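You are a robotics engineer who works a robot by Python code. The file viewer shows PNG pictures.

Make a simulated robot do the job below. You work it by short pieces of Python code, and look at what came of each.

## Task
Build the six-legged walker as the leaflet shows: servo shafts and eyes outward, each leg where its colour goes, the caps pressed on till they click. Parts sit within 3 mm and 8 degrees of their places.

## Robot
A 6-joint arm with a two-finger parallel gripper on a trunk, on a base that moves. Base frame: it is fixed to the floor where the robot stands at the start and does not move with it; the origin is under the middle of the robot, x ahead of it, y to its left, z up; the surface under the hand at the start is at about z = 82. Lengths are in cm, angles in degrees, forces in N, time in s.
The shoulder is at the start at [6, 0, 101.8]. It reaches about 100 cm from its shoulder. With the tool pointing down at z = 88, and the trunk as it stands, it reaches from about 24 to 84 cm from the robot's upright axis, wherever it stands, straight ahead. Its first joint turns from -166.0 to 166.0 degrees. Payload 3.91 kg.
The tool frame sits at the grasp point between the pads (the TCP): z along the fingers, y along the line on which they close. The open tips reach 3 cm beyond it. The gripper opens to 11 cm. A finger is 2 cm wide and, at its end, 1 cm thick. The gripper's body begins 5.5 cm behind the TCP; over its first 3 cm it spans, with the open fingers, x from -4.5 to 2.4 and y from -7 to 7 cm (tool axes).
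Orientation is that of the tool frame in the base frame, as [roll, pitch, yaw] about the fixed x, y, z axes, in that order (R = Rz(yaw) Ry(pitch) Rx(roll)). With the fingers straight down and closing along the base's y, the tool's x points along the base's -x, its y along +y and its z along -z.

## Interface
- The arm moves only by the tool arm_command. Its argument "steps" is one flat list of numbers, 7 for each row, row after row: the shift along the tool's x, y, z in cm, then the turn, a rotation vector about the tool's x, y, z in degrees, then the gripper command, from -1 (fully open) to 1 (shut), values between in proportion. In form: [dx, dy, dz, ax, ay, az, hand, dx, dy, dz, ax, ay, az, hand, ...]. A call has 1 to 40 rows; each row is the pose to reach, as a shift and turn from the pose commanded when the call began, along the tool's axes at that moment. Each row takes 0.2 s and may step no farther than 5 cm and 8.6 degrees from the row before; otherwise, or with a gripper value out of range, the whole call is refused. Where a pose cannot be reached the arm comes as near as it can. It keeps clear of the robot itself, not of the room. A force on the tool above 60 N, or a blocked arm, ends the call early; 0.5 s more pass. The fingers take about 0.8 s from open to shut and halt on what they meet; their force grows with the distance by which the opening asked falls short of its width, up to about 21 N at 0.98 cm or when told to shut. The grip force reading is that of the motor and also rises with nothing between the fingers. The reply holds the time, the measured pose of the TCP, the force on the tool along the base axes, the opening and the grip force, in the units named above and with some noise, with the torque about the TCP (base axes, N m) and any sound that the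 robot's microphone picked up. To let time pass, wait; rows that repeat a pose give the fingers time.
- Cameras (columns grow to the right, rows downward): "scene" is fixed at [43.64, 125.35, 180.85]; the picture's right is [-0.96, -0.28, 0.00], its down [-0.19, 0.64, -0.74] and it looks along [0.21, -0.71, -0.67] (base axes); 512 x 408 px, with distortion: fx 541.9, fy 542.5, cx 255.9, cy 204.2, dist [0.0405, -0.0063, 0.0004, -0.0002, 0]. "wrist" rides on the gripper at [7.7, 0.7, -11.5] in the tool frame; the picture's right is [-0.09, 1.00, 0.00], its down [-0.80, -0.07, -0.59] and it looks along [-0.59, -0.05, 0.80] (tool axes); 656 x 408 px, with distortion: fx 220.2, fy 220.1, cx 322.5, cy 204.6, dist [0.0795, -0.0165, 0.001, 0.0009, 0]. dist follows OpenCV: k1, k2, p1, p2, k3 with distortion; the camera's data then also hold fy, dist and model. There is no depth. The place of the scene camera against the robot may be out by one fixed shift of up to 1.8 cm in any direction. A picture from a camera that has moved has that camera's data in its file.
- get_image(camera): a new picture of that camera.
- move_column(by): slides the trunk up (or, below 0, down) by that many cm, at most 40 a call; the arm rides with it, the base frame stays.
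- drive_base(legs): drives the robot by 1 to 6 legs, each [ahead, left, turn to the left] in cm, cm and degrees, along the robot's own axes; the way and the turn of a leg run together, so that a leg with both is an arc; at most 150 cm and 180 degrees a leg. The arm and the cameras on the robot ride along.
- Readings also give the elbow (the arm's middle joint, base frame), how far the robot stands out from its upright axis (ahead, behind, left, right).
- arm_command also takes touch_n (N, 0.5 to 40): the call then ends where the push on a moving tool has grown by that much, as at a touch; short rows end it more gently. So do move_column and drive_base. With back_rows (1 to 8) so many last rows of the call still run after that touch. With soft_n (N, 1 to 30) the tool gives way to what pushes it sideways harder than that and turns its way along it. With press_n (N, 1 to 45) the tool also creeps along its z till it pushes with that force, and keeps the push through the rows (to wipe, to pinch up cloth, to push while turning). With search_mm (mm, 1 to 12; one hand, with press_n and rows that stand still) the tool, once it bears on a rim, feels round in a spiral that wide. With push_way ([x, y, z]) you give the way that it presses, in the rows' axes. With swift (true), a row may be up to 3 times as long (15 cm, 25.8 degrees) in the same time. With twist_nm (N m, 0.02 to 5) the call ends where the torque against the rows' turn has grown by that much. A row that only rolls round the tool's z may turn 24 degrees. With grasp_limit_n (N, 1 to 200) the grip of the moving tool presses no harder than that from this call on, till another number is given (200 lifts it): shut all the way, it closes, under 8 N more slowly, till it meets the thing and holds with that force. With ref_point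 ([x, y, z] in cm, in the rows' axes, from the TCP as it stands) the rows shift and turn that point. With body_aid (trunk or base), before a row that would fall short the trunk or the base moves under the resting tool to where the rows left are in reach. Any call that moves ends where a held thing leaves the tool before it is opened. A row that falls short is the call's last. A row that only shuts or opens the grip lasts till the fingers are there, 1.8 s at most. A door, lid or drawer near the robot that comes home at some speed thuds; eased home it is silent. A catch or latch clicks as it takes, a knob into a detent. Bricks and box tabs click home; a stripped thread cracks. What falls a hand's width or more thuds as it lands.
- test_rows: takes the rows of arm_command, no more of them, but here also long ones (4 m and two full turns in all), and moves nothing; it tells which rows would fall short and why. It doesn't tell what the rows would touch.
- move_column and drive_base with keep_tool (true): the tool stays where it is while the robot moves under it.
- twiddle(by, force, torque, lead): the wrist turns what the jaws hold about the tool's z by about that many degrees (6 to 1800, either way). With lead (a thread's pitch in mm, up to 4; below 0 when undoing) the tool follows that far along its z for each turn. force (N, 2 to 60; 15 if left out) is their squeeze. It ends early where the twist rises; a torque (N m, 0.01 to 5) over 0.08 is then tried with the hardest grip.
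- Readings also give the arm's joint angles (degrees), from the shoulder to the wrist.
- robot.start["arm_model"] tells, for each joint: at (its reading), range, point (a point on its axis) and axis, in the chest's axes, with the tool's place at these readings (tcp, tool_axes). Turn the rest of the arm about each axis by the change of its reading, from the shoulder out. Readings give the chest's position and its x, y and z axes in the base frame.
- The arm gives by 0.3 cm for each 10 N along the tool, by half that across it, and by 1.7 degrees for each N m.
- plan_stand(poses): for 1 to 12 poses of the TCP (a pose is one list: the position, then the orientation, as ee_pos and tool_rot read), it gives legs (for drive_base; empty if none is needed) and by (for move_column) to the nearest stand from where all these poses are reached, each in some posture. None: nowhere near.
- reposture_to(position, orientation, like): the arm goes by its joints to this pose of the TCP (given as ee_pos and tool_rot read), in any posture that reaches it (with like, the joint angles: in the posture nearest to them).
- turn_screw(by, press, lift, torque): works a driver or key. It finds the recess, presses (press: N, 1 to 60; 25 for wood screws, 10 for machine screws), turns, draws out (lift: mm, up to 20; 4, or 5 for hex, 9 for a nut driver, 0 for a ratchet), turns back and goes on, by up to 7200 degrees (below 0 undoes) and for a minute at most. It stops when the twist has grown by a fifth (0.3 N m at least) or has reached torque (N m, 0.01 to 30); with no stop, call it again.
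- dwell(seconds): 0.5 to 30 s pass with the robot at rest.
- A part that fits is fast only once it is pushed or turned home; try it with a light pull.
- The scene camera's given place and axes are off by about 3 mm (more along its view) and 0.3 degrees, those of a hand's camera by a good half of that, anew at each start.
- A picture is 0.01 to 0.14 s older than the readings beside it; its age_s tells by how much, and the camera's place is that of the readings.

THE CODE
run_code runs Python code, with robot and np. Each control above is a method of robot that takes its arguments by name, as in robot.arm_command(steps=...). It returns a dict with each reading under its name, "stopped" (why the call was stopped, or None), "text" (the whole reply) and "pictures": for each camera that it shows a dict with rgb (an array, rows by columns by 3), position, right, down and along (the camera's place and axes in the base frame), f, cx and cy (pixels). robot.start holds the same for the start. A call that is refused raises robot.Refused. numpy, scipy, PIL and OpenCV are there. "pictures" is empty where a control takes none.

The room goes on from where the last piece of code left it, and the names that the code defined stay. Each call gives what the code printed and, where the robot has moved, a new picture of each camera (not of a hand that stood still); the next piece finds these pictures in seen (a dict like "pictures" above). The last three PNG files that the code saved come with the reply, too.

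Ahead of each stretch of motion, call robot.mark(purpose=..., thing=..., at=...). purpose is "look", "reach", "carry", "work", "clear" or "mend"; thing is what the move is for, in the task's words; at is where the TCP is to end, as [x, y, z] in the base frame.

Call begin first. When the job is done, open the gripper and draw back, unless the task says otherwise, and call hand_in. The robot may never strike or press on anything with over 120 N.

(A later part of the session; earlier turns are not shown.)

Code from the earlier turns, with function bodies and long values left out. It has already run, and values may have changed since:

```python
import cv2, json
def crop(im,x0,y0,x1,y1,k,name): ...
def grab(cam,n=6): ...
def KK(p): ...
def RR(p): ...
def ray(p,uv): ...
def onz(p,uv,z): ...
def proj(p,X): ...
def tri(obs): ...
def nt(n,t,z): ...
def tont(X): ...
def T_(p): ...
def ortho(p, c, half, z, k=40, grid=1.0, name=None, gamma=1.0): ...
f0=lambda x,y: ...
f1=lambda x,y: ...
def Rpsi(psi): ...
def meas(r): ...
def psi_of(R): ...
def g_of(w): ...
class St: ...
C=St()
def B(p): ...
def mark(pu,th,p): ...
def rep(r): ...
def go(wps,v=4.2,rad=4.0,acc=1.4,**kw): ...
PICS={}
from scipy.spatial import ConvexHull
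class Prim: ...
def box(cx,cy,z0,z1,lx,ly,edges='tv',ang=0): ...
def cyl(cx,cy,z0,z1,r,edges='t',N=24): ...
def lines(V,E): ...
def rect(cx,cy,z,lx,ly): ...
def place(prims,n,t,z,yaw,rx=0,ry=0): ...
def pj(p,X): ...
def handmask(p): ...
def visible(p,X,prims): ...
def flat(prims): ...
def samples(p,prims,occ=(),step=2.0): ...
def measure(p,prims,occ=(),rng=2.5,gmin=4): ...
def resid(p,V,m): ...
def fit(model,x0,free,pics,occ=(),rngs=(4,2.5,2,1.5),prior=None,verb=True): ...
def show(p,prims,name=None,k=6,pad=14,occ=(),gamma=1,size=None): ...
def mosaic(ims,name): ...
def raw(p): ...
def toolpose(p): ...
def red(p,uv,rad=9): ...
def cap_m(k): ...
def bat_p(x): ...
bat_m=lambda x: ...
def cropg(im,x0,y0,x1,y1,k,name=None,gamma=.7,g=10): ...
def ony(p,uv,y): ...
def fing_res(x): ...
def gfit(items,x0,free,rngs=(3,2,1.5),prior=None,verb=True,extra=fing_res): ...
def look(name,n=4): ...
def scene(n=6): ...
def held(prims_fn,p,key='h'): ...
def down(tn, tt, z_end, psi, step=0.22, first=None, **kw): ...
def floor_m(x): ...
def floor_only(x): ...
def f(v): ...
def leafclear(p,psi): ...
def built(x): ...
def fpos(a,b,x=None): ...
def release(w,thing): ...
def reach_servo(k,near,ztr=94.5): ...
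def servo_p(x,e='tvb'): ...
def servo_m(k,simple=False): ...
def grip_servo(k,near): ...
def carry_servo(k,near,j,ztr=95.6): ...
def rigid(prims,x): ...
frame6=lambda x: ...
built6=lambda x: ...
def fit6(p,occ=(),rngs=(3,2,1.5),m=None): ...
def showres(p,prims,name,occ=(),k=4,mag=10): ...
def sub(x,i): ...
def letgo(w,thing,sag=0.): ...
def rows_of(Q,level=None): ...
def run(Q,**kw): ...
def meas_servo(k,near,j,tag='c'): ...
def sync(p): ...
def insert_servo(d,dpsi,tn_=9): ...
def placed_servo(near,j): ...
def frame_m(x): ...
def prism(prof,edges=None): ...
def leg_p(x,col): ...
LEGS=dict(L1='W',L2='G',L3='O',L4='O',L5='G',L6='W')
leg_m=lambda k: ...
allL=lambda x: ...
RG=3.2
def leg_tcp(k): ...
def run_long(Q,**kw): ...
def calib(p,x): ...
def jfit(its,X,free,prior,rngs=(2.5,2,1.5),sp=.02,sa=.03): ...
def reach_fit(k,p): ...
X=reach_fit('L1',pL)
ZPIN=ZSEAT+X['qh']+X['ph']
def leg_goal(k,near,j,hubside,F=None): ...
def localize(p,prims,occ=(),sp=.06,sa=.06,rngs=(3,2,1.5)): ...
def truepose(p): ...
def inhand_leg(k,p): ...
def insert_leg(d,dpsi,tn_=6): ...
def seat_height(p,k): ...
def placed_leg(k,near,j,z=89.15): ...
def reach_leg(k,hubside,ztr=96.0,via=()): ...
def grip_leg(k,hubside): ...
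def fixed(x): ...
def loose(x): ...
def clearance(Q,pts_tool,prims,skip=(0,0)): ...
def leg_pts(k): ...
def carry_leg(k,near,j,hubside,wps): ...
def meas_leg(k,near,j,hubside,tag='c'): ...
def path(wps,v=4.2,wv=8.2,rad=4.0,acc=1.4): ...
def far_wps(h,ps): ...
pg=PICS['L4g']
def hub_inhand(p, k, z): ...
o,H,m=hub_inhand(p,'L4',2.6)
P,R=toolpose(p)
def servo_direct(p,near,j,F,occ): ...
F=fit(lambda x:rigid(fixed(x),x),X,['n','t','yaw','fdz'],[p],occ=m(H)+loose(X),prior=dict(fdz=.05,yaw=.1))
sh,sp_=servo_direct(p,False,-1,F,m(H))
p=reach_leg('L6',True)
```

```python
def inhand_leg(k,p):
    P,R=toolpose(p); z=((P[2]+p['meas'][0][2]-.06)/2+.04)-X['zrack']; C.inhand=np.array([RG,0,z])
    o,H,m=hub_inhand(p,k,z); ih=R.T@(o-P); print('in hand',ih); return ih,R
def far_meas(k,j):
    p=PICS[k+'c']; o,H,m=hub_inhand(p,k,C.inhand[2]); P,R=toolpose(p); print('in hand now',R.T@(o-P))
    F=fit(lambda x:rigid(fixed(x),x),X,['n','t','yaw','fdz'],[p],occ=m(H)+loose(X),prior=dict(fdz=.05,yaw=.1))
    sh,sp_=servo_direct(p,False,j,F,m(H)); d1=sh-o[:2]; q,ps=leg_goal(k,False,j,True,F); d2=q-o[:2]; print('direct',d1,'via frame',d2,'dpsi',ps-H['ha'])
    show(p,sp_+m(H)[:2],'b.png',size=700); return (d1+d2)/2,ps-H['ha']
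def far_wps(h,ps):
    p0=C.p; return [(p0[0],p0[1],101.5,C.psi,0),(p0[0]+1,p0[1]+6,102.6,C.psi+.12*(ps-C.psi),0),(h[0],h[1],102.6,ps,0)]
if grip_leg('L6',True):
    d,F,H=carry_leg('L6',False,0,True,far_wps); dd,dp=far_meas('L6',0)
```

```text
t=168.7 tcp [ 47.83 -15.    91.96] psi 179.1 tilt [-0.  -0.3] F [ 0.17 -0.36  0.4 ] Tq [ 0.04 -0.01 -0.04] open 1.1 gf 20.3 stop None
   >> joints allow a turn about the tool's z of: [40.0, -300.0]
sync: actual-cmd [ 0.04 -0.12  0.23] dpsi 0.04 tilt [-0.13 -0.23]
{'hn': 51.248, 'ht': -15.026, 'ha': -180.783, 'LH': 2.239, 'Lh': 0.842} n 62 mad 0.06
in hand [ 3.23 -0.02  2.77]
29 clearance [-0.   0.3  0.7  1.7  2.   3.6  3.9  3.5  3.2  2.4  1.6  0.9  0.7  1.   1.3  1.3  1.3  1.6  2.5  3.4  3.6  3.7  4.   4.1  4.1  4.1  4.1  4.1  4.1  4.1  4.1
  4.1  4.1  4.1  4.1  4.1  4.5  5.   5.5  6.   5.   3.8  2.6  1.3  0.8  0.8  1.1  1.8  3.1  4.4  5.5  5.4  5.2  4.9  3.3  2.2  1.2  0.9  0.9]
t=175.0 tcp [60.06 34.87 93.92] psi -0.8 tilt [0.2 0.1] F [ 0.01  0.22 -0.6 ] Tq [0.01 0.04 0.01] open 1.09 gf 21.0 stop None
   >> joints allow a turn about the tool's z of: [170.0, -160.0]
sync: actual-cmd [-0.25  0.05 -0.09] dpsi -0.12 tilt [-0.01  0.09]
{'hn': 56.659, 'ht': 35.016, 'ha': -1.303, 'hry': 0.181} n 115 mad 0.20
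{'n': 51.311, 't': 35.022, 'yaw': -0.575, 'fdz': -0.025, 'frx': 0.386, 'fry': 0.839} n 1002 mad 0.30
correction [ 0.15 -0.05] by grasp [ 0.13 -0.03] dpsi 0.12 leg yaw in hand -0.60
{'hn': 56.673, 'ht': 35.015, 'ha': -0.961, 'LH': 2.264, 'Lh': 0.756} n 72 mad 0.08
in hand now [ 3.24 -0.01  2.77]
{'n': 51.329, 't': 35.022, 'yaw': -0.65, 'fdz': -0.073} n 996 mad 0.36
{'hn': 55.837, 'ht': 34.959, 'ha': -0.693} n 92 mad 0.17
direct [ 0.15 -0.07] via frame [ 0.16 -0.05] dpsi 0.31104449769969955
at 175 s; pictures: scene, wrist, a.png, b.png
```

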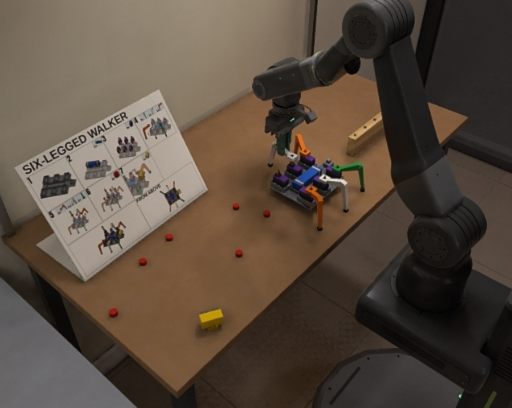

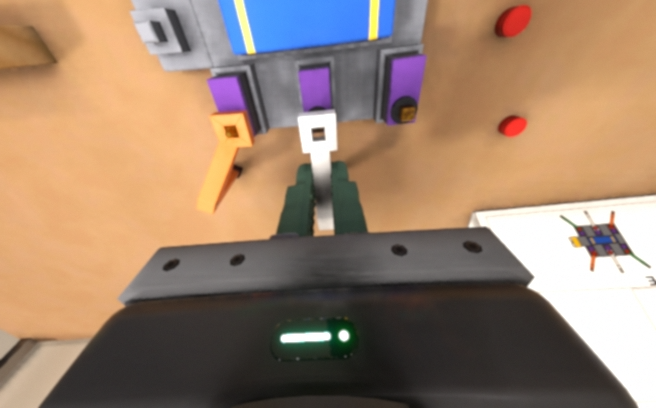

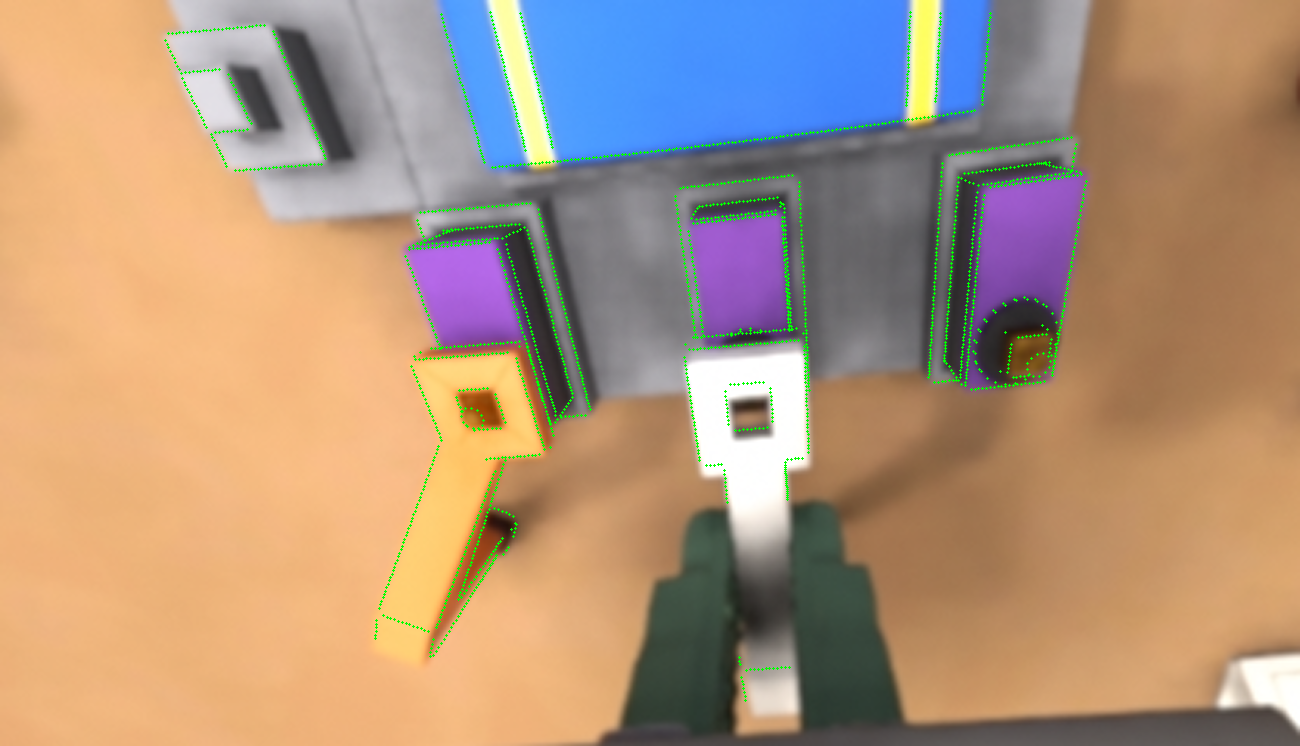

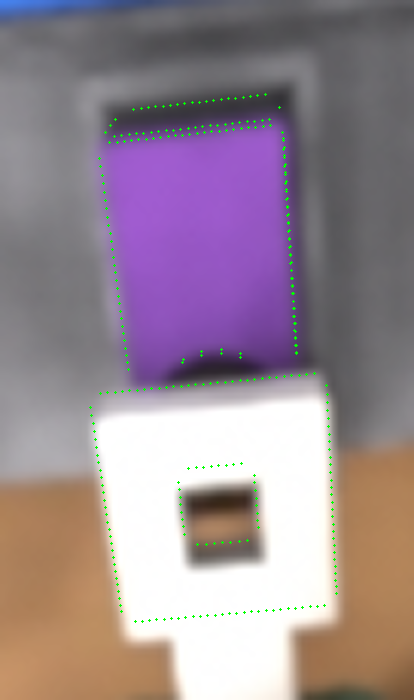

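```python
def hub_inhand(p,k,z):
    P,R=toolpose(p); best=None
    def m(x):
        L=leg_p(x,LEGS[k]); L[0].E=[(4+i,4+(i+1)%4) for i in range(4)]; L[2].E=[]; L[3].E=[];L[4].E=[]; return place(L,x['hn'],x['ht'],x['hz'],x['ha'])
    for dx in(-.3,-.15,0,.15):
        o=P+R@np.array([C.inhand[0]+dx,C.inhand[1],z]); H={**X,'Lh':.82,'hn':o[0],'ht':o[1],'hz':o[2],'ha':C.psi+(180 if C.inhand[0]<0 else 0)}
        H=fit(m,H,['hn','ht','ha'],[p],rngs=(2.5,1.5),prior=dict(ha=2),verb=False); me=measure(p,m(H),(),1.5); sc=me['w'].sum() if me else 0
        if best is None or sc>best[0]: best=(sc,H)
    H=best[1]; print('hub score %.0f'%best[0]); return np.array([H['hn'],H['ht'],H['hz']]),H,m
dd,dp=far_meas('L6',0); print(dd,dp)
```

```text
hub score 78
in hand now [ 3.04 -0.01  2.77]
{'n': 51.329, 't': 35.022, 'yaw': -0.65, 'fdz': -0.073} n 1009 mad 0.36
{'hn': 55.834, 'ht': 34.961, 'ha': -0.607} n 103 mad 0.17
direct [-0.05 -0.06] via frame [-0.04 -0.05] dpsi 0.4547149516085487
[-0.05 -0.06] 0.4547149516085487
at 175 s; pictures: b.png
```

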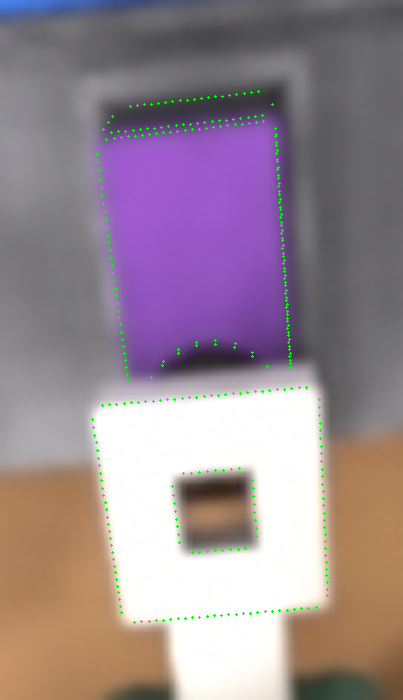

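```python
C.inhand=np.array([3.04,-.01,2.75])
zb,p=insert_leg((-.03,-.05),.3); z=seat_height(p,'L6'); cropg(p['rgb'],200,40,420,200,5,'a.png');
```

```text
t=178.1 tcp [60.   34.96 91.94] psi -0.2 tilt [0. 0.] F [-1.09 -0.5  -0.4 ] Tq [ 0.02 -0.02 -0.01] open 1.09 gf 21.3 stop stopped in row 13: the force on the tool changed by as much as was asked; the commanded pose now lies on the row's line, as far along as the tool got
   >> joints allow a turn about the tool's z of: [170.0, -160.0]
   >> stopped in row 13: the force on the tool changed by as much as was asked; the commanded pose now lies on the row's line, as far along as the tool got
sync: actual-cmd [ 0.09 -0.01 -0.13] dpsi 0.16 tilt [-0.01 -0.05]
hub bottom at 89.06
{'Qx': -0.05, 'Qy': 0.04, 'Qz': 0.09, 'Qa': 0.03, 'Qb': -0.06, 'Qc': 0.05} n 1332 mad 0.35
true hub bottom [56.99 35.   89.15]
at 178 s; pictures: scene, wrist, a.png
```

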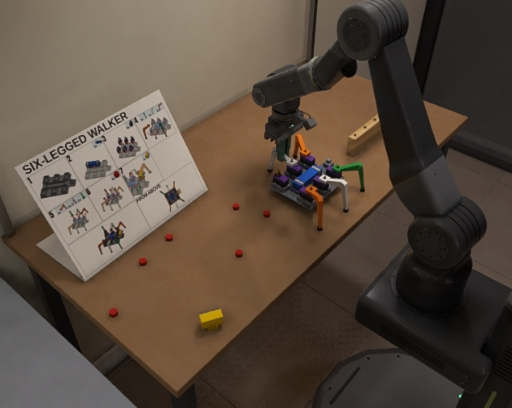

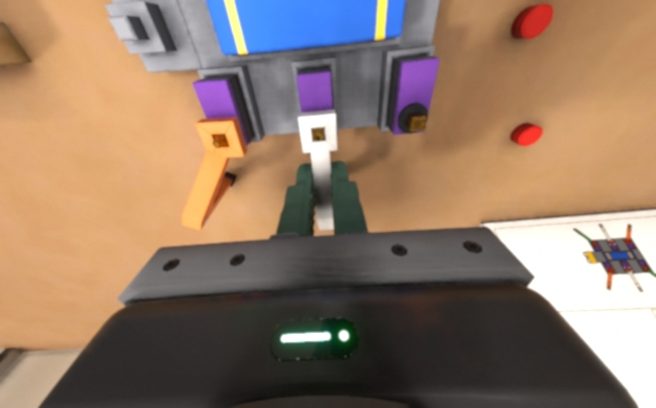

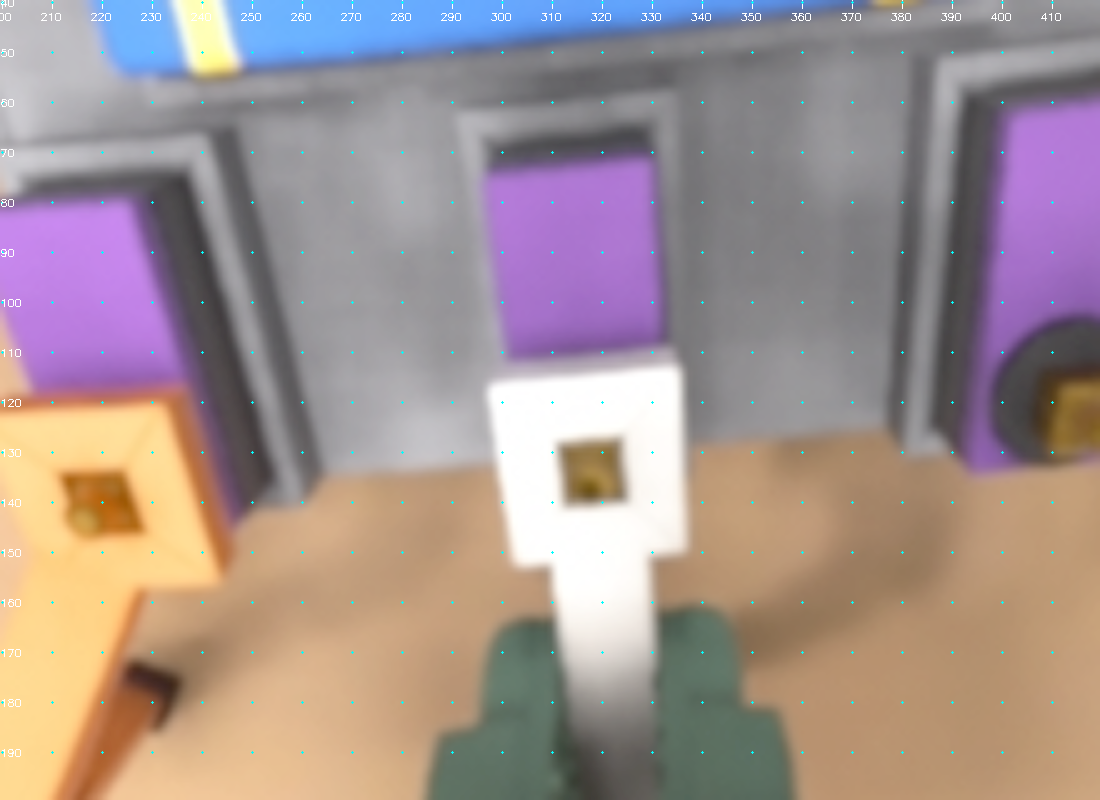

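```python
placed_leg('L6',False,0); letgo(3.6,'leg'); p=reach_leg('L5',True)
```

```text
t=179.3 tcp [60.14 34.89 91.87] psi -0.2 tilt [0. 0.] F [-0.31 -0.03  0.5 ] Tq [-0.02  0.06  0.  ] open 3.59 gf 0.0 stop None
   >> mean force: [-0.23, 0.02, 0.16]
   >> joints allow a turn about the tool's z of: [170.0, -160.0]
t=185.0 tcp [47.67 -9.75 94.25] psi 179.2 tilt [0.1 0.1] F [-0.12 -0.71  0.4 ] Tq [ 0.02 -0.    0.02] open 3.59 gf 0.0 stop None
   >> joints allow a turn about the tool's z of: [40.0, -300.0]
sync: actual-cmd [-0.1  -0.12 -0.11] dpsi -0.12 tilt [0.1  0.17]
{'L5n': 51.052, 'L5t': -9.626, 'L5a': 179.344} n 201 mad 0.57
moved vs estimate [0.04, 0.05, -0.06]
at 185 s; pictures: scene, wrist, a.png
```

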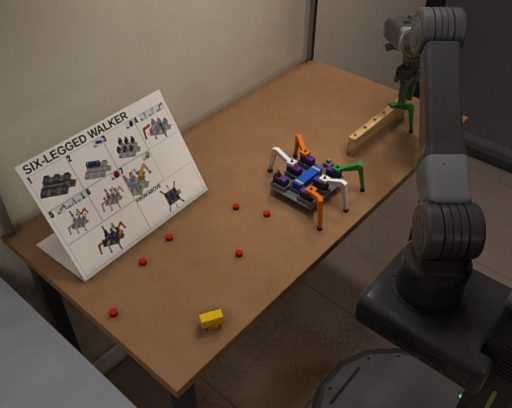

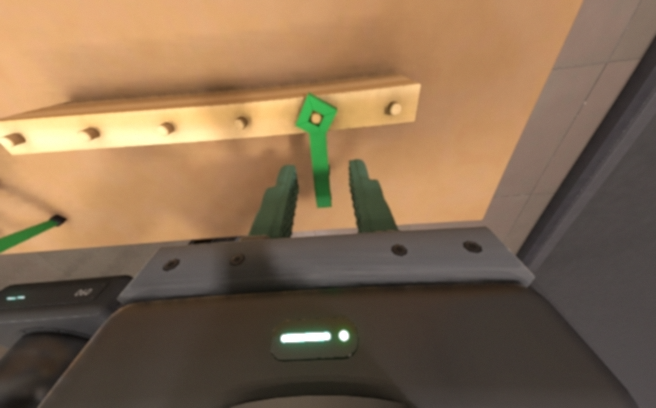

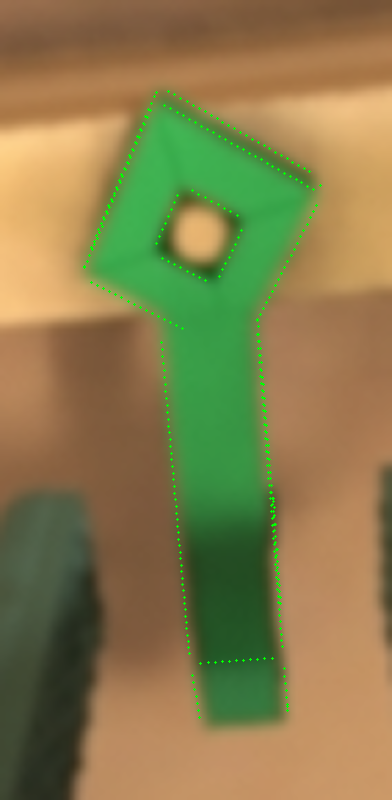

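```python
def far_wps(h,ps):
    p0=C.p; return [(p0[0],p0[1],98.5,C.psi,0),(p0[0]+1,p0[1]+5,102.8,C.psi+.12*(ps-C.psi),0),(h[0],h[1],102.8,ps,0)]
if grip_leg('L5',True):
    d,F,H=carry_leg('L5',False,1,True,far_wps); dd,dp=far_meas('L5',1)
```

```text
t=186.8 tcp [47.98 -9.63 91.59] psi 179.3 tilt [0.  0.2] F [1.59 0.61 0.3 ] Tq [-0.02  0.02  0.02] open 1.11 gf 21.2 stop None
   >> joints allow a turn about the tool's z of: [40.0, -300.0]
sync: actual-cmd [ 0.    0.01 -0.23] dpsi -0.01 tilt [-0.03  0.23]
hub score 71
in hand [3.33 0.07 2.35]
33 clearance [-0.1  0.2  0.6  1.6  2.6  4.3  4.8  4.9  5.   4.8  4.7  4.4  4.4  4.5  4.7  4.7  4.7  4.7  4.7  4.7  4.7  4.7  4.7  4.7  4.7  4.7  4.7  4.7  4.7  4.7  4.7
  4.7  4.7  4.7  4.7  4.7  4.7  4.7  4.7  5.1  4.7  3.5  2.4  1.9  1.9  1.9  2.1  2.3  2.8  1.9  1.9  1.9  1.7  1.6  2.3  3.6  4.7  5.   5.1  4.7  4.3  4.2
  3.2  2.2  1.2  0.9  0.9]
t=193.8 tcp [59.91 42.77 93.62] psi 31.8 tilt [0.22 0.02] F [ 0.03 -0.31 -0.8 ] Tq [-0.01  0.02  0.01] open 1.1 gf 21.0 stop None
   >> joints allow a turn about the tool's z of: [200.0, -140.0]
sync: actual-cmd [ 0.03 -0.    0.05] dpsi 0.02 tilt [ 0.2  -0.09]
{'hn': 57.175, 'ht': 40.969, 'ha': 32.424, 'hry': -0.043} n 139 mad 0.43
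{'n': 51.454, 't': 34.954, 'yaw': -0.583, 'fdz': -0.055, 'frx': 0.338, 'fry': -0.522} n 711 mad 0.53
correction [-0.16 -0.05] by grasp [-0.02 -0.03] dpsi -0.02 leg yaw in hand 0.59
hub score 80
in hand now [3.21 0.   2.36]
{'n': 51.447, 't': 34.942, 'yaw': -0.624, 'fdz': -0.056} n 717 mad 0.60
{'hn': 56.008, 'ht': 40.917, 'ha': -0.034} n 159 mad 0.43
direct [-0.18 -0.04] via frame [-0.16 -0.06] dpsi -0.8181990537029336
at 194 s; pictures: scene, wrist, a.png, b.png
```

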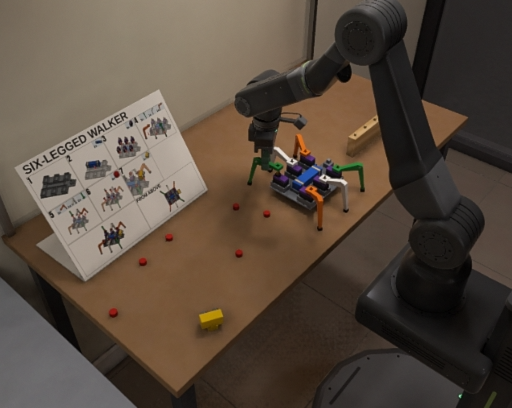

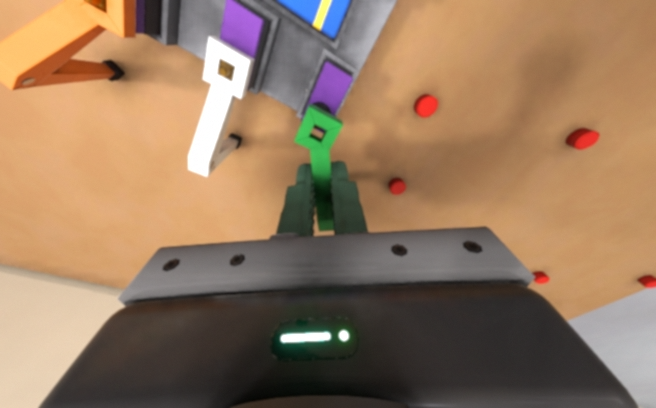

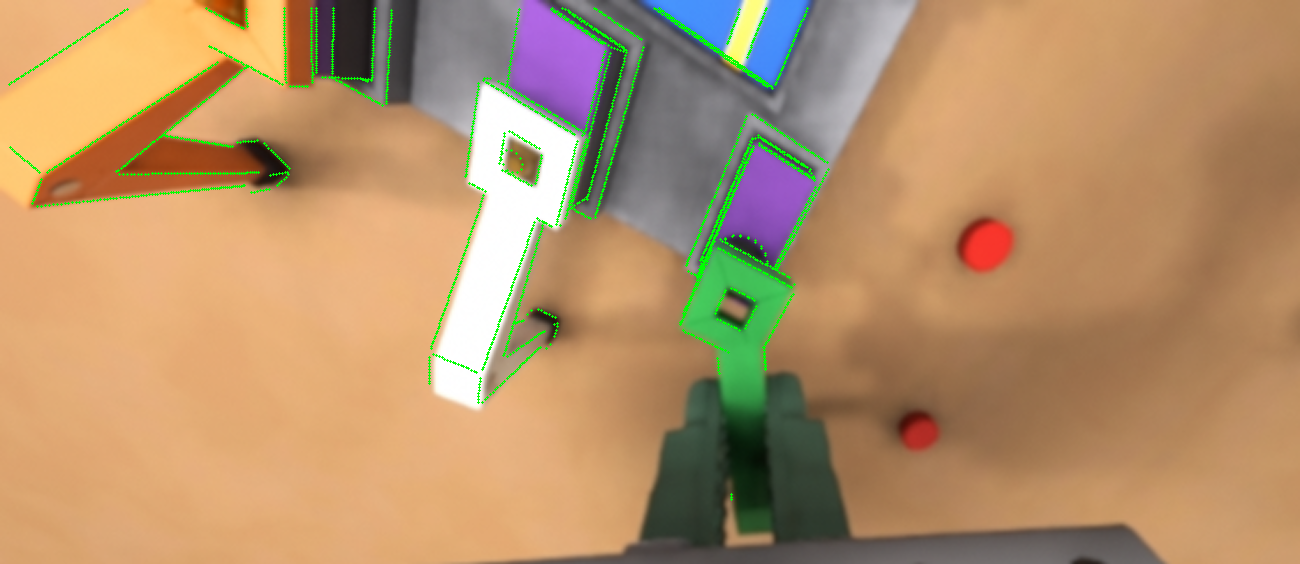

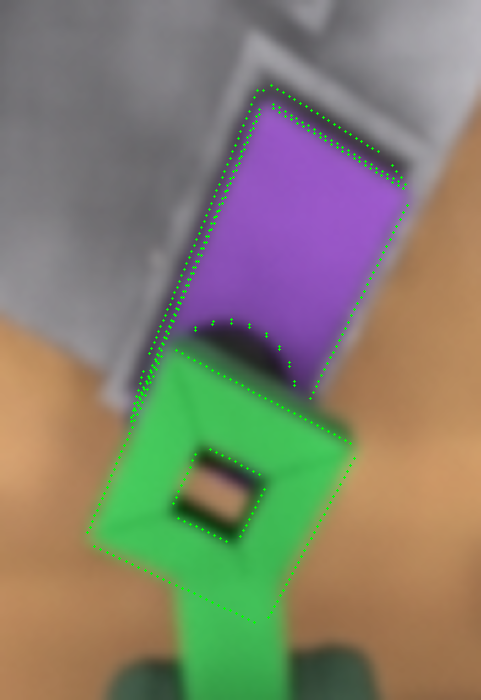

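```python
C.inhand=np.array([3.18,0,2.45])
zb,p=insert_leg((-.18,-.06),-.3); z=seat_height(p,'L5'); cropg(p['rgb'],190,20,440,200,5,'a.png');
```

```text
t=197.0 tcp [59.74 42.6  91.59] psi 31.7 tilt [0.22 0.02] F [-0.67  0.02  2.9 ] Tq [ 0.   -0.03 -0.04] open 1.1 gf 21.5 stop stopped in row 13: the force on the tool changed by as much as was asked; the commanded pose now lies on the row's line, as far along as the tool got
   >> joints allow a turn about the tool's z of: [200.0, -140.0]
   >> stopped in row 13: the force on the tool changed by as much as was asked; the commanded pose now lies on the row's line, as far along as the tool got
sync: actual-cmd [ 0.01 -0.05 -0.18] dpsi 0.27 tilt [ 0.21 -0.08]
hub bottom at 88.96
{'Qx': 0.0, 'Qy': -0.02, 'Qz': 0.15, 'Qa': 0.02, 'Qb': -0.21, 'Qc': 0.0} n 1355 mad 0.50
true hub bottom [57.05 40.9  89.11]
at 197 s; pictures: scene, wrist, a.png
```

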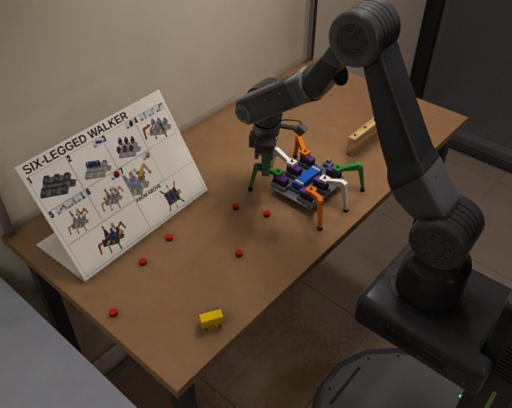

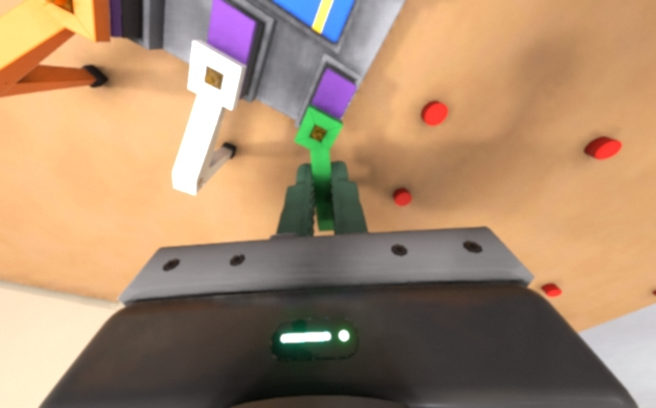

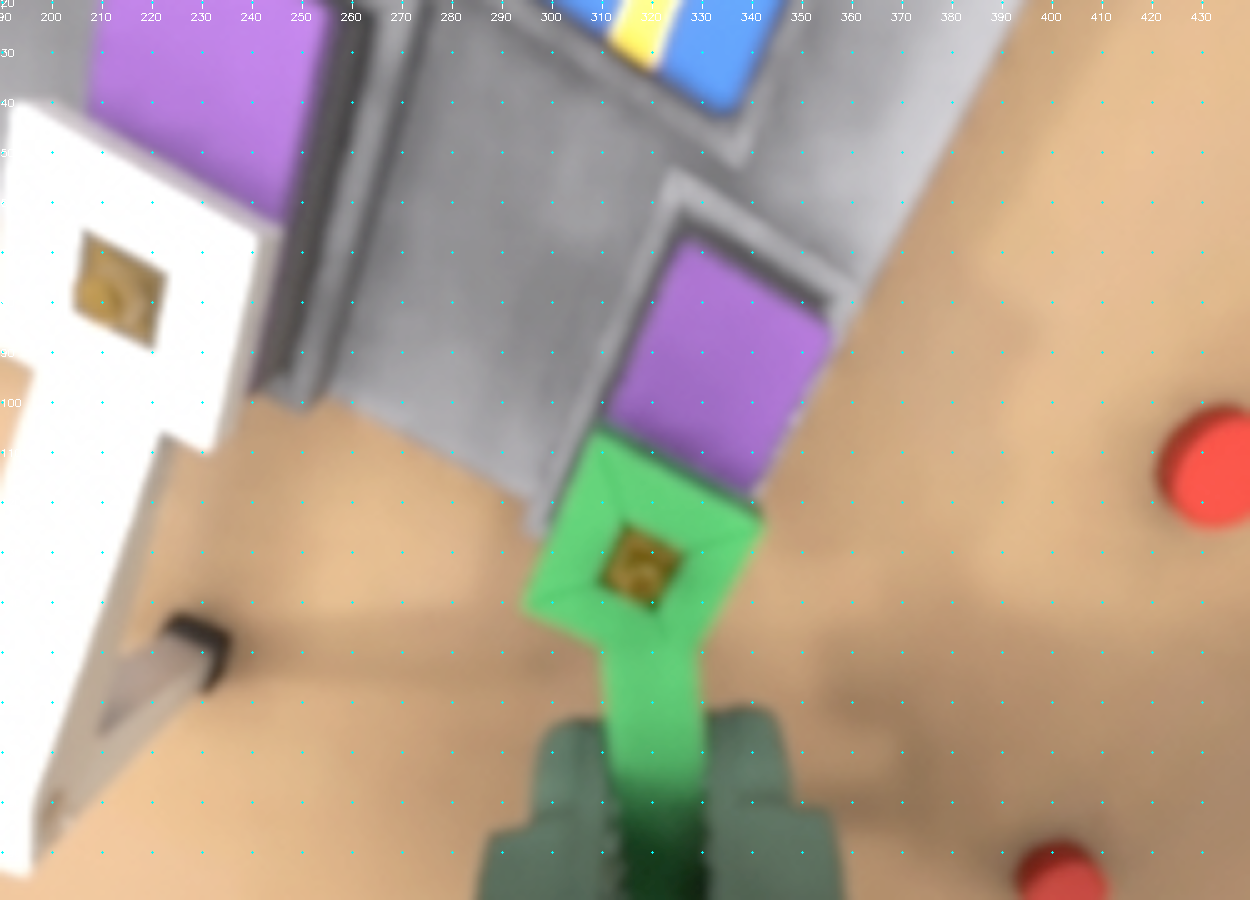

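```python
placed_leg('L5',False,1)
def hand_pts(w):
    P=[]
    for b in[box(-1.05,0,-8.5,-5.5,6.9,14,'tvb')]+[box(0,s*(w/2+.5),.5,2.4,2,1,'tvb') for s in(-1,1)]+[box(0,s*(w/2+.9),-5.5,.5,2,1.8,'tvb') for s in(-1,1)]:
        V,E=flat([b]); P.append(np.vstack([V[E[:,0]]*(1-s)+V[E[:,1]]*s for s in np.linspace(0,1,15)]))
    P.append(np.array([[x,y,-5.5] for x in np.linspace(-4.5,2.4,8) for y in np.linspace(-7,7,15)])); return np.vstack(P)
CZ=85.15
eqs=[ConvexHull(q.V).equations for q in built(X) if q.sil!='noocc']
for k in('c6','c5'):
    print(k,[(ps,round(float(min(((hand_pts(3.6)@Rpsi(ps).T+[X[k+'n'],X[k+'t'],CZ])@e[:,:3].T+e[:,3]).max(1).min() for e in eqs)),1)) for ps in(-32,0,16,32,45,60,90)])
```

```text
c6 [(-32, 1.5), (0, 0.7), (16, 1.0), (32, 0.9), (45, 1.2), (60, 1.7), (90, 3.2)]
c5 [(-32, 0.3), (0, 1.0), (16, 1.0), (32, 0.8), (45, 1.8), (60, 2.9), (90, 3.6)]
at 197 s; pictures: none, as the robot has not moved
```

```python
def cap_fit(p,k,x0=None,free=('n','t'),rngs=(4,2.5,1.5)):
    x0=x0 or X; uv=pj(p,[x0[k+'n'],x0[k+'t'],X['zt']+X['ch']])[0]
    return fit(cap_m(k),x0,[k+s for s in free],[p],rngs=rngs)
def reach_cap(k,ps,ztr=95.8):
    h=(X[k+'n'],X[k+'t'],88.4); mark('reach','cap',(h[0],h[1],CZ))
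    Q=path([(C.p[0],C.p[1],ztr,C.psi,C.w),(h[0],h[1],ztr,ps,3.6),(*h,ps,3.6)],rad=2.5)
    cl=clearance(Q,hand_pts(3.6),built(X)); lc=min(leafclear(q[:3],q[3]).min() for q in Q); print(len(Q),'clearance',cl.min().round(1),lc.round(1)); assert cl[3:].min()>.3 and lc>2
    run_long(Q); p=look(k+'h')
    # start from the red blob nearest the aim
    im=p['rgb'].astype(int); m=((im[...,0]>im[...,1]*2.3)&(im[...,0]>im[...,2]*2.3)&(im[...,0]>90)).astype(np.uint8); n,lab,st,ce=cv2.connectedComponentsWithStats(m)
    uv=pj(p,[h[0],h[1],X['zt']+.7])[0]; i=1+np.argmin([np.linalg.norm(c-uv)+(1e3 if s[4]<60 else 0) for c,s in zip(ce[1:],st[1:])]); q=onz(p,ce[i],X['zt']+X['ch']-.1)
    Y=cap_fit(p,k,{**X,k+'n':q[0],k+'t':q[1]}); print('moved vs estimate',[round(Y[k+s]-X[k+s],2) for s in'nt']); X.update(Y)
    show(p,cap_m(k)(X),'a.png',size=500); return p
letgo(3.6,'leg'); p=reach_cap('c6',32)
```

```text
t=197.9 tcp [59.7  42.45 91.63] psi 31.7 tilt [ 0.14 -0.03] F [0.11 0.49 0.2 ] Tq [ 0.03 -0.01  0.02] open 3.61 gf 0.0 stop None
   >> mean force: [0.21, -0.25, 1.37]
   >> joints allow a turn about the tool's z of: [200.0, -140.0]
8 clearance 1.0 16.7
t=199.9 tcp [53.14 50.15 88.43] psi 31.7 tilt [ 0.14 -0.03] F [-0.17  0.36 -0.2 ] Tq [ 0.   -0.01 -0.01] open 3.61 gf 0.0 stop None
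   >> joints allow a turn about the tool's z of: [190.0, -150.0]
sync: actual-cmd [-0.08  0.23 -0.19] dpsi -0.21 tilt [ 0.16 -0.16]
{'c6n': 53.234, 'c6t': 49.98} n 38 mad 0.15
moved vs estimate [-0.03, 0.03]
at 200 s; pictures: scene, wrist, a.png
```

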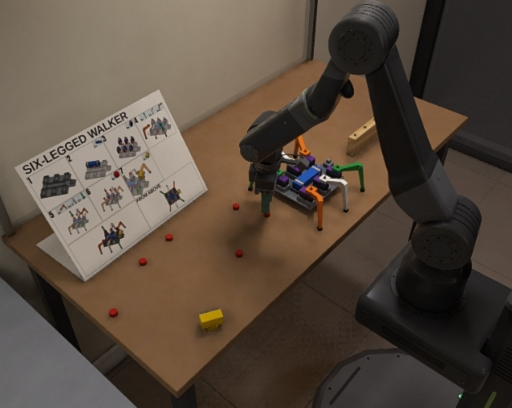

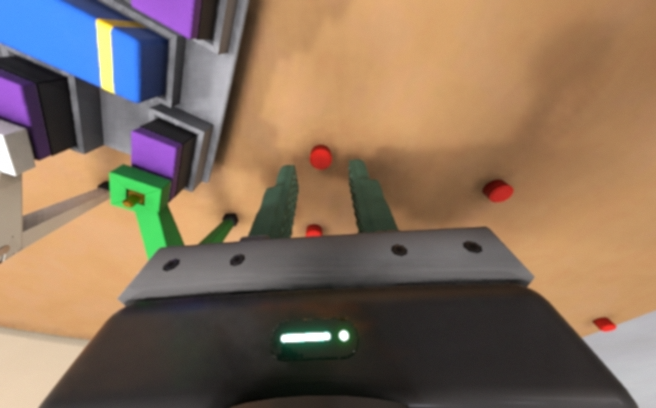

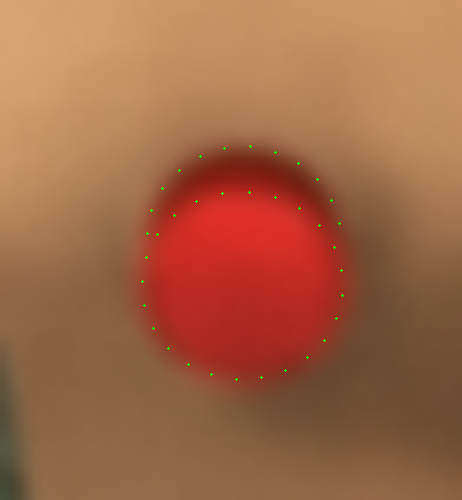

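```python
CZ=85.2
cap_p=lambda x:[cyl(0,0,0,x['ch'],x['cr'],'tb',N=36)]
def cap_inhand(p,z,free=('hn','ht')):
    P,R=toolpose(p); best=None; m=lambda x:place(cap_p(x),x['hn'],x['ht'],x['hz'],0)
    sv=p.get('mask'); hm_=handmask(p); im=p['rgb'].astype(int); redm=cv2.dilate(((im[...,0]>im[...,1]*2.3)&(im[...,0]>40)).astype(np.uint8),np.ones((5,5),np.uint8))>0
    p['mask']=hm_&~redm
    for dx in(-.2,0,.2):
        o=P+R@np.array([dx,0,z]); H=fit(m,{**X,'hn':o[0],'ht':o[1],'hz':o[2]},list(free),[p],rngs=(2.5,1.5),verb=False); me=measure(p,m(H),(),1.2); sc=me['w'].sum()
        if best is None or sc>best[0]: best=(sc,H)
    H=best[1]; o=np.array([H['hn'],H['ht'],H['hz']]); im=show(p,m(H),size=450); p['mask']=hm_
    return R.T@(o-P),m(H),im
def grip_cap(k):
    g=(X[k+'n'],X[k+'t'],CZ); ps=C.psi; mark('reach','cap',g)
    Q=path([(g[0],g[1],C.p[2]-.8,ps,C.w),(*g,ps,C.w)],v=2.0,rad=1,acc=.8)
    r=run(np.vstack([Q,[*g,ps,0]])); p=look(k+'g'); ok=1.3<r['opening']<2.0
    if ok:
        P,R=toolpose(p); z=(P[2]+p['meas'][0][2]-.06)/2+.08-X['zt']; C.inhand,_,im=cap_inhand(p,z); print('in hand',C.inhand); C.im=im
    return ok
PIN={(True,0):(.03,-.02),(True,-1):(.01,.01),(True,1):(-.04,.01),(False,-1):(-.02,.04),(False,0):(.03,.04),(False,1):(.04,-.04)}
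def pin_pos(near,j,F=None):
    F=F or X; return fpos((-1 if near else 1)*(X['px']+X['so']),j*X['py'],F)+PIN[(near,j)]
def cap_psi(near,j): return X['yaw']+32.4*j*(-1 if near else 1)
def carry_cap(k,near,j,ztr=95.8):
    q=pin_pos(near,j); ps=cap_psi(near,j); o=Rpsi(ps)@C.inhand; h=(q[0]-o[0],q[1]-o[1],ZPIN+.6-o[2]); mark('carry','cap',(h[0],h[1],90-o[2]))
    Q=path([(C.p[0],C.p[1],ztr,C.psi,0),(h[0],h[1],ztr,ps,0),(*h,ps,0)],rad=2.0)
    cl=clearance(Q,hand_pts(1.7),built(X)); lc=min(leafclear(q[:3],q[3]).min() for q in Q); print(len(Q),'clearance',cl.min().round(1),lc.round(1)); assert cl.min()>.3 and lc>2
    run_long(Q); return meas_cap(k,near,j)
def meas_cap(k,near,j,tag='c'):
    p=look(k+tag); ih,cp,im=cap_inhand(p,C.inhand[2]); print('in hand now',ih); P,R=toolpose(p); o=P+R@ih
    F=fit(lambda x:rigid(fixed(x),x),X,['n','t','yaw','fdz'],[p],occ=cp+loose(X),prior=dict(fdz=.05,yaw=.1))
    F2=fit(built6,X,['n','t','yaw','fdz','frx','fry'],[p],occ=cp,prior=dict(fdz=.05,yaw=.1,frx=.05,fry=.05))
    d1=pin_pos(near,j,F)-o[:2];d2=pin_pos(near,j,F2)-o[:2]; print('correction',d1,d2); C.fdz=(F['fdz']+F2['fdz'])/2
    show(p,built6(F2)+cp,'a.png',size=1300); mosaic([C.im,im],'b.png'); C.inhand=ih; return (d1+d2)/2
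if grip_cap('c6'): d=carry_cap('c6',False,1)
```

```text
t=201.6 tcp [53.33 49.77 85.33] psi 31.7 tilt [-0.03 -0.14] F [ 0.65 -0.47 -0.2 ] Tq [0.   0.01 0.02] open 1.69 gf 21.8 stop None
   >> joints allow a turn about the tool's z of: [190.0, -150.0]
sync: actual-cmd [ 0.05 -0.24  0.03] dpsi 0.04 tilt [ 0.06 -0.22]
in hand [-0.12 -0.03  2.82]
8 clearance 0.7 15.9
t=203.7 tcp [56.91 40.76 94.  ] psi 31.7 tilt [-0.24  0.2 ] F [-0.01 -0.22  0.2 ] Tq [0.   0.01 0.  ] open 1.69 gf 20.8 stop None
   >> joints allow a turn about the tool's z of: [200.0, -140.0]
sync: actual-cmd [ 0.01 -0.14  0.08] dpsi 0.06 tilt [-0.17  0.05]
in hand now [-0.1  -0.02  2.82]
{'n': 51.499, 't': 34.914, 'yaw': -0.523, 'fdz': 0.084} n 1129 mad 0.39
{'n': 51.493, 't': 34.916, 'yaw': -0.53, 'fdz': 0.093, 'frx': -0.099, 'fry': 0.094} n 1765 mad 0.42
correction [0.08 0.06] [0.08 0.06]
at 204 s; pictures: scene, wrist, a.png, b.png
```

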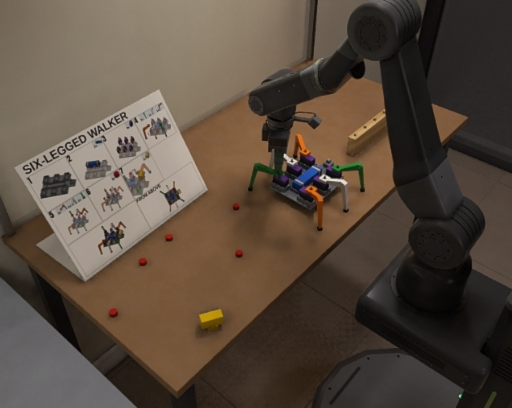

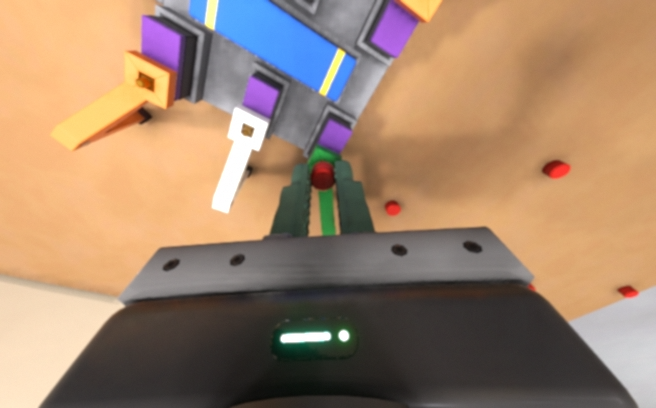

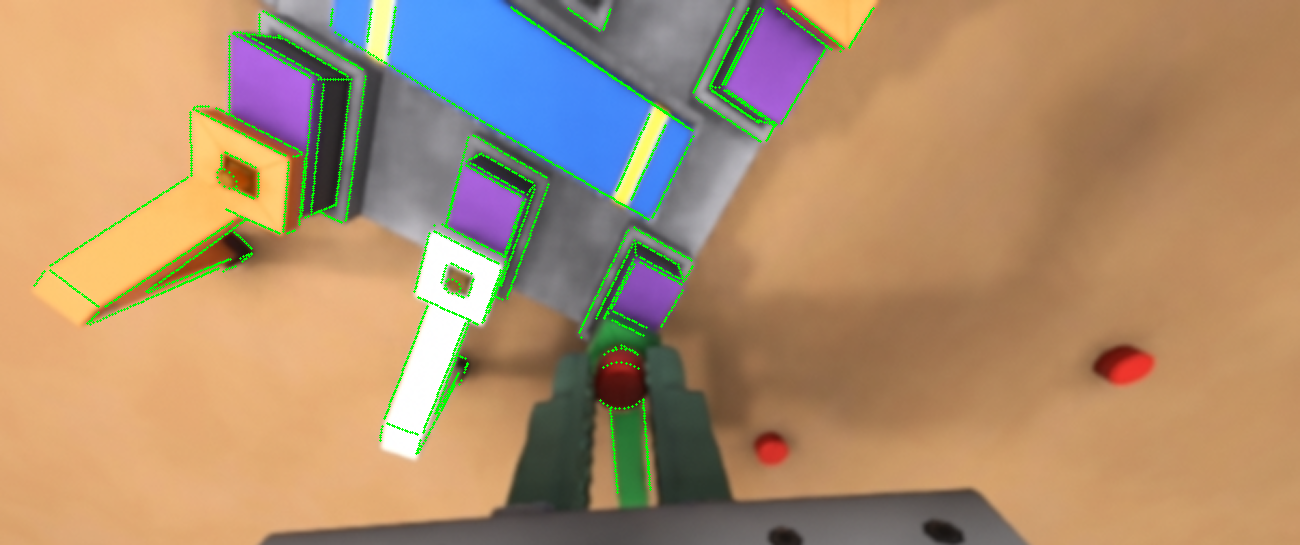

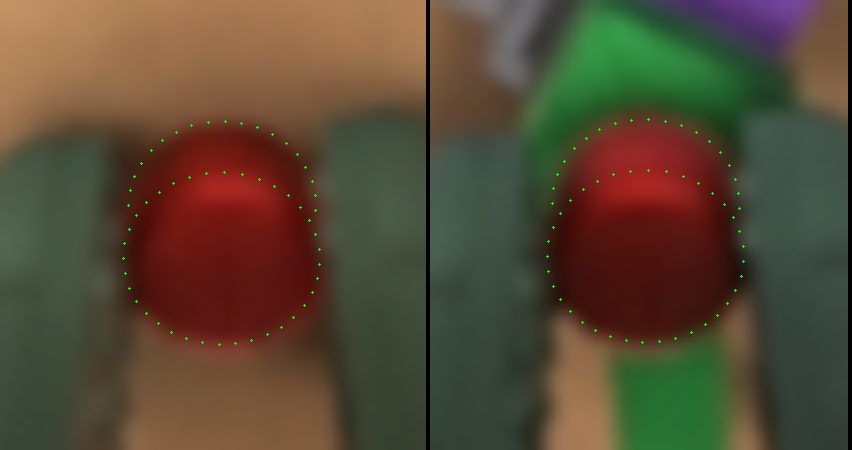

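```python
def lower_cap(d,tn_=4):
    tn,tt=C.p[0]+d[0],C.p[1]+d[1]; zs=89.98+C.inhand[2]; mark('carry','cap',(tn,tt,zs)); z0=C.p[2]
    r=run([[tn,tt,z,C.psi,0] for z in [z0-.1,z0-.25]+list(np.arange(z0-.42,zs-.5,-.17))],touch_n=tn_); return cap_height()
def cap_height():
    p=look('cap'); ih,cp,im=cap_inhand(p,C.inhand[2]); P,R=localize(p,built(X),occ=cp); o=P+R@ih; print('cap bottom',o,'in hand',ih); C.p=P; return o,p
o,p=lower_cap(d); print(pin_pos(False,1)); cropg(p['rgb'],270,110,380,230,8,'a.png');
```

```text
t=205.5 tcp [57.05 40.94 93.5 ] psi 31.8 tilt [-0.24  0.2 ] F [-0.18 -0.08  0.8 ] Tq [ 0.01  0.03 -0.03] open 1.69 gf 21.1 stop stopped in row 7: the force on the tool changed by as much as was asked; the commanded pose now lies on the row's line, as far along as the tool got
   >> joints allow a turn about the tool's z of: [200.0, -140.0]
   >> stopped in row 7: the force on the tool changed by as much as was asked; the commanded pose now lies on the row's line, as far along as the tool got
sync: actual-cmd [-0.03 -0.11 -0.09] dpsi -0.09 tilt [-0.18  0.05]
{'Qx': -0.0, 'Qy': 0.09, 'Qz': 0.04, 'Qa': 0.05, 'Qb': -0.05, 'Qc': 0.03} n 1724 mad 0.40
cap bottom [57.1  40.97 90.63] in hand [-0.09 -0.02  2.82]
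[57.04 40.91]
at 206 s; pictures: scene, wrist, a.png
```

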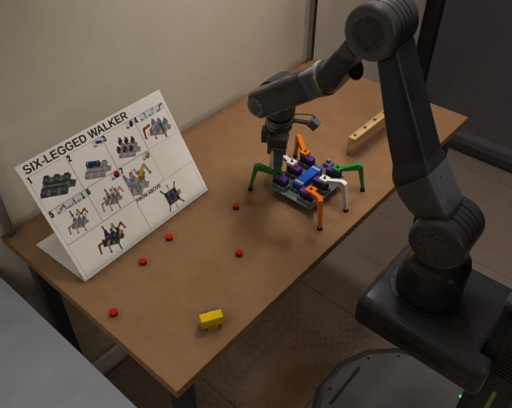

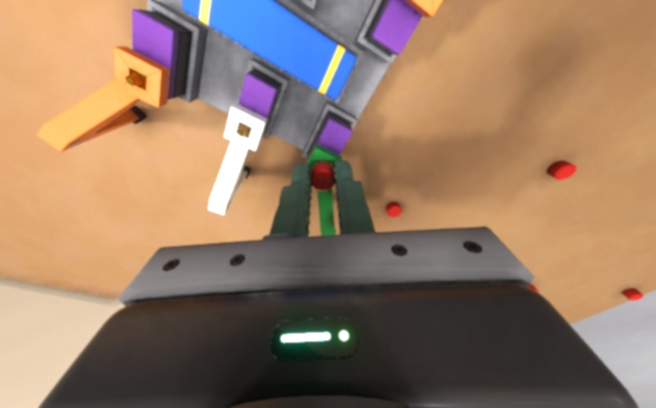

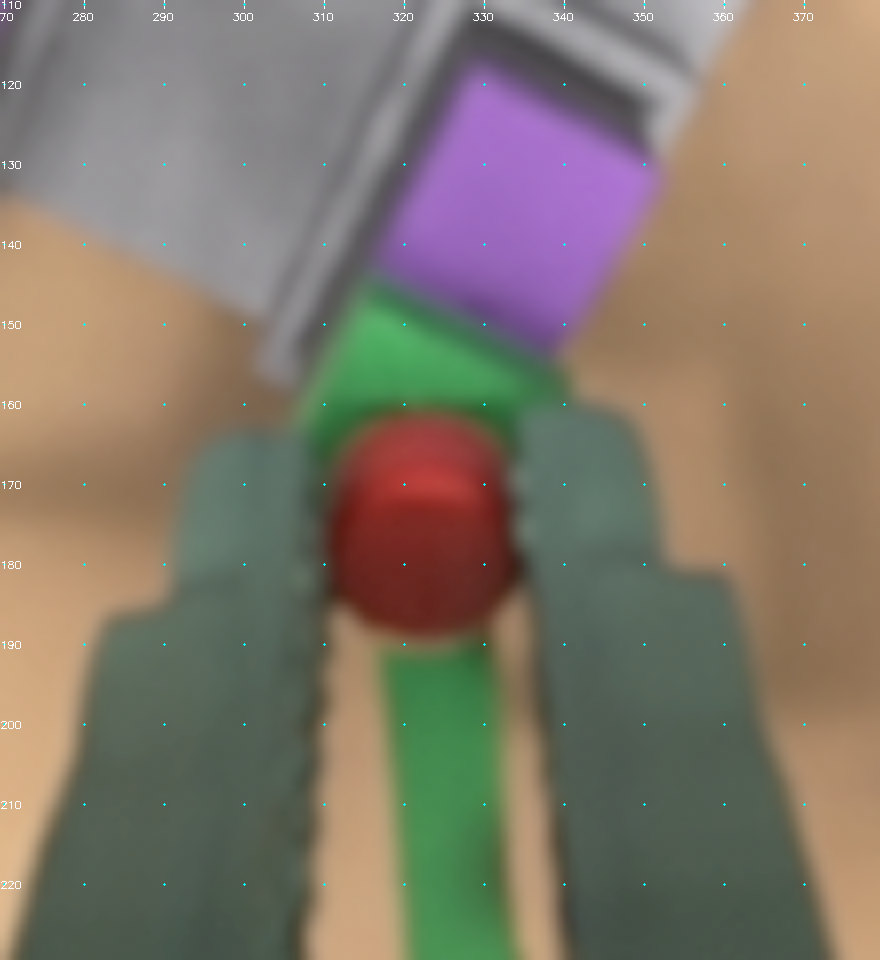

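```python
mark('work','cap',(C.p[0],C.p[1],89.98+C.inhand[2]))
r=run([[*C.p,C.psi,0]]*2,press_n=22,search_mm=2.5)
o,p=cap_height(); cropg(p['rgb'],270,110,380,230,8,'a.png');
```

```text
t=209.1 tcp [56.92 40.88 92.56] psi 31.6 tilt [-0.1   0.17] F [-1.81  0.6   2.7 ] Tq [ 0.01  0.02 -0.02] open 1.69 gf 21.0 stop stopped in row 2: it sank and bears again, or is held from two sides; the commanded pose is now the measured one
   >> mean force: [-0.79, 0.62, 10.22]
   >> joints allow a turn about the tool's z of: [200.0, -140.0]
   >> the tool went since the first touch: [-0.09, -0.03, -0.94]
   >> heard: snap
   >> stopped in row 2: it sank and bears again, or is held from two sides; the commanded pose is now the measured one
sync: actual-cmd [ 0.05  0.01 -0.06] dpsi -0.04 tilt [-0.17  0.09]
{'Qx': -0.02, 'Qy': -0.02, 'Qz': -0.05, 'Qa': 0.04, 'Qb': 0.0, 'Qc': -0.02} n 1811 mad 0.41
cap bottom [57.25 41.02 89.64] in hand [-0.32 -0.02  2.82]
at 209 s; pictures: scene, wrist, a.png
```

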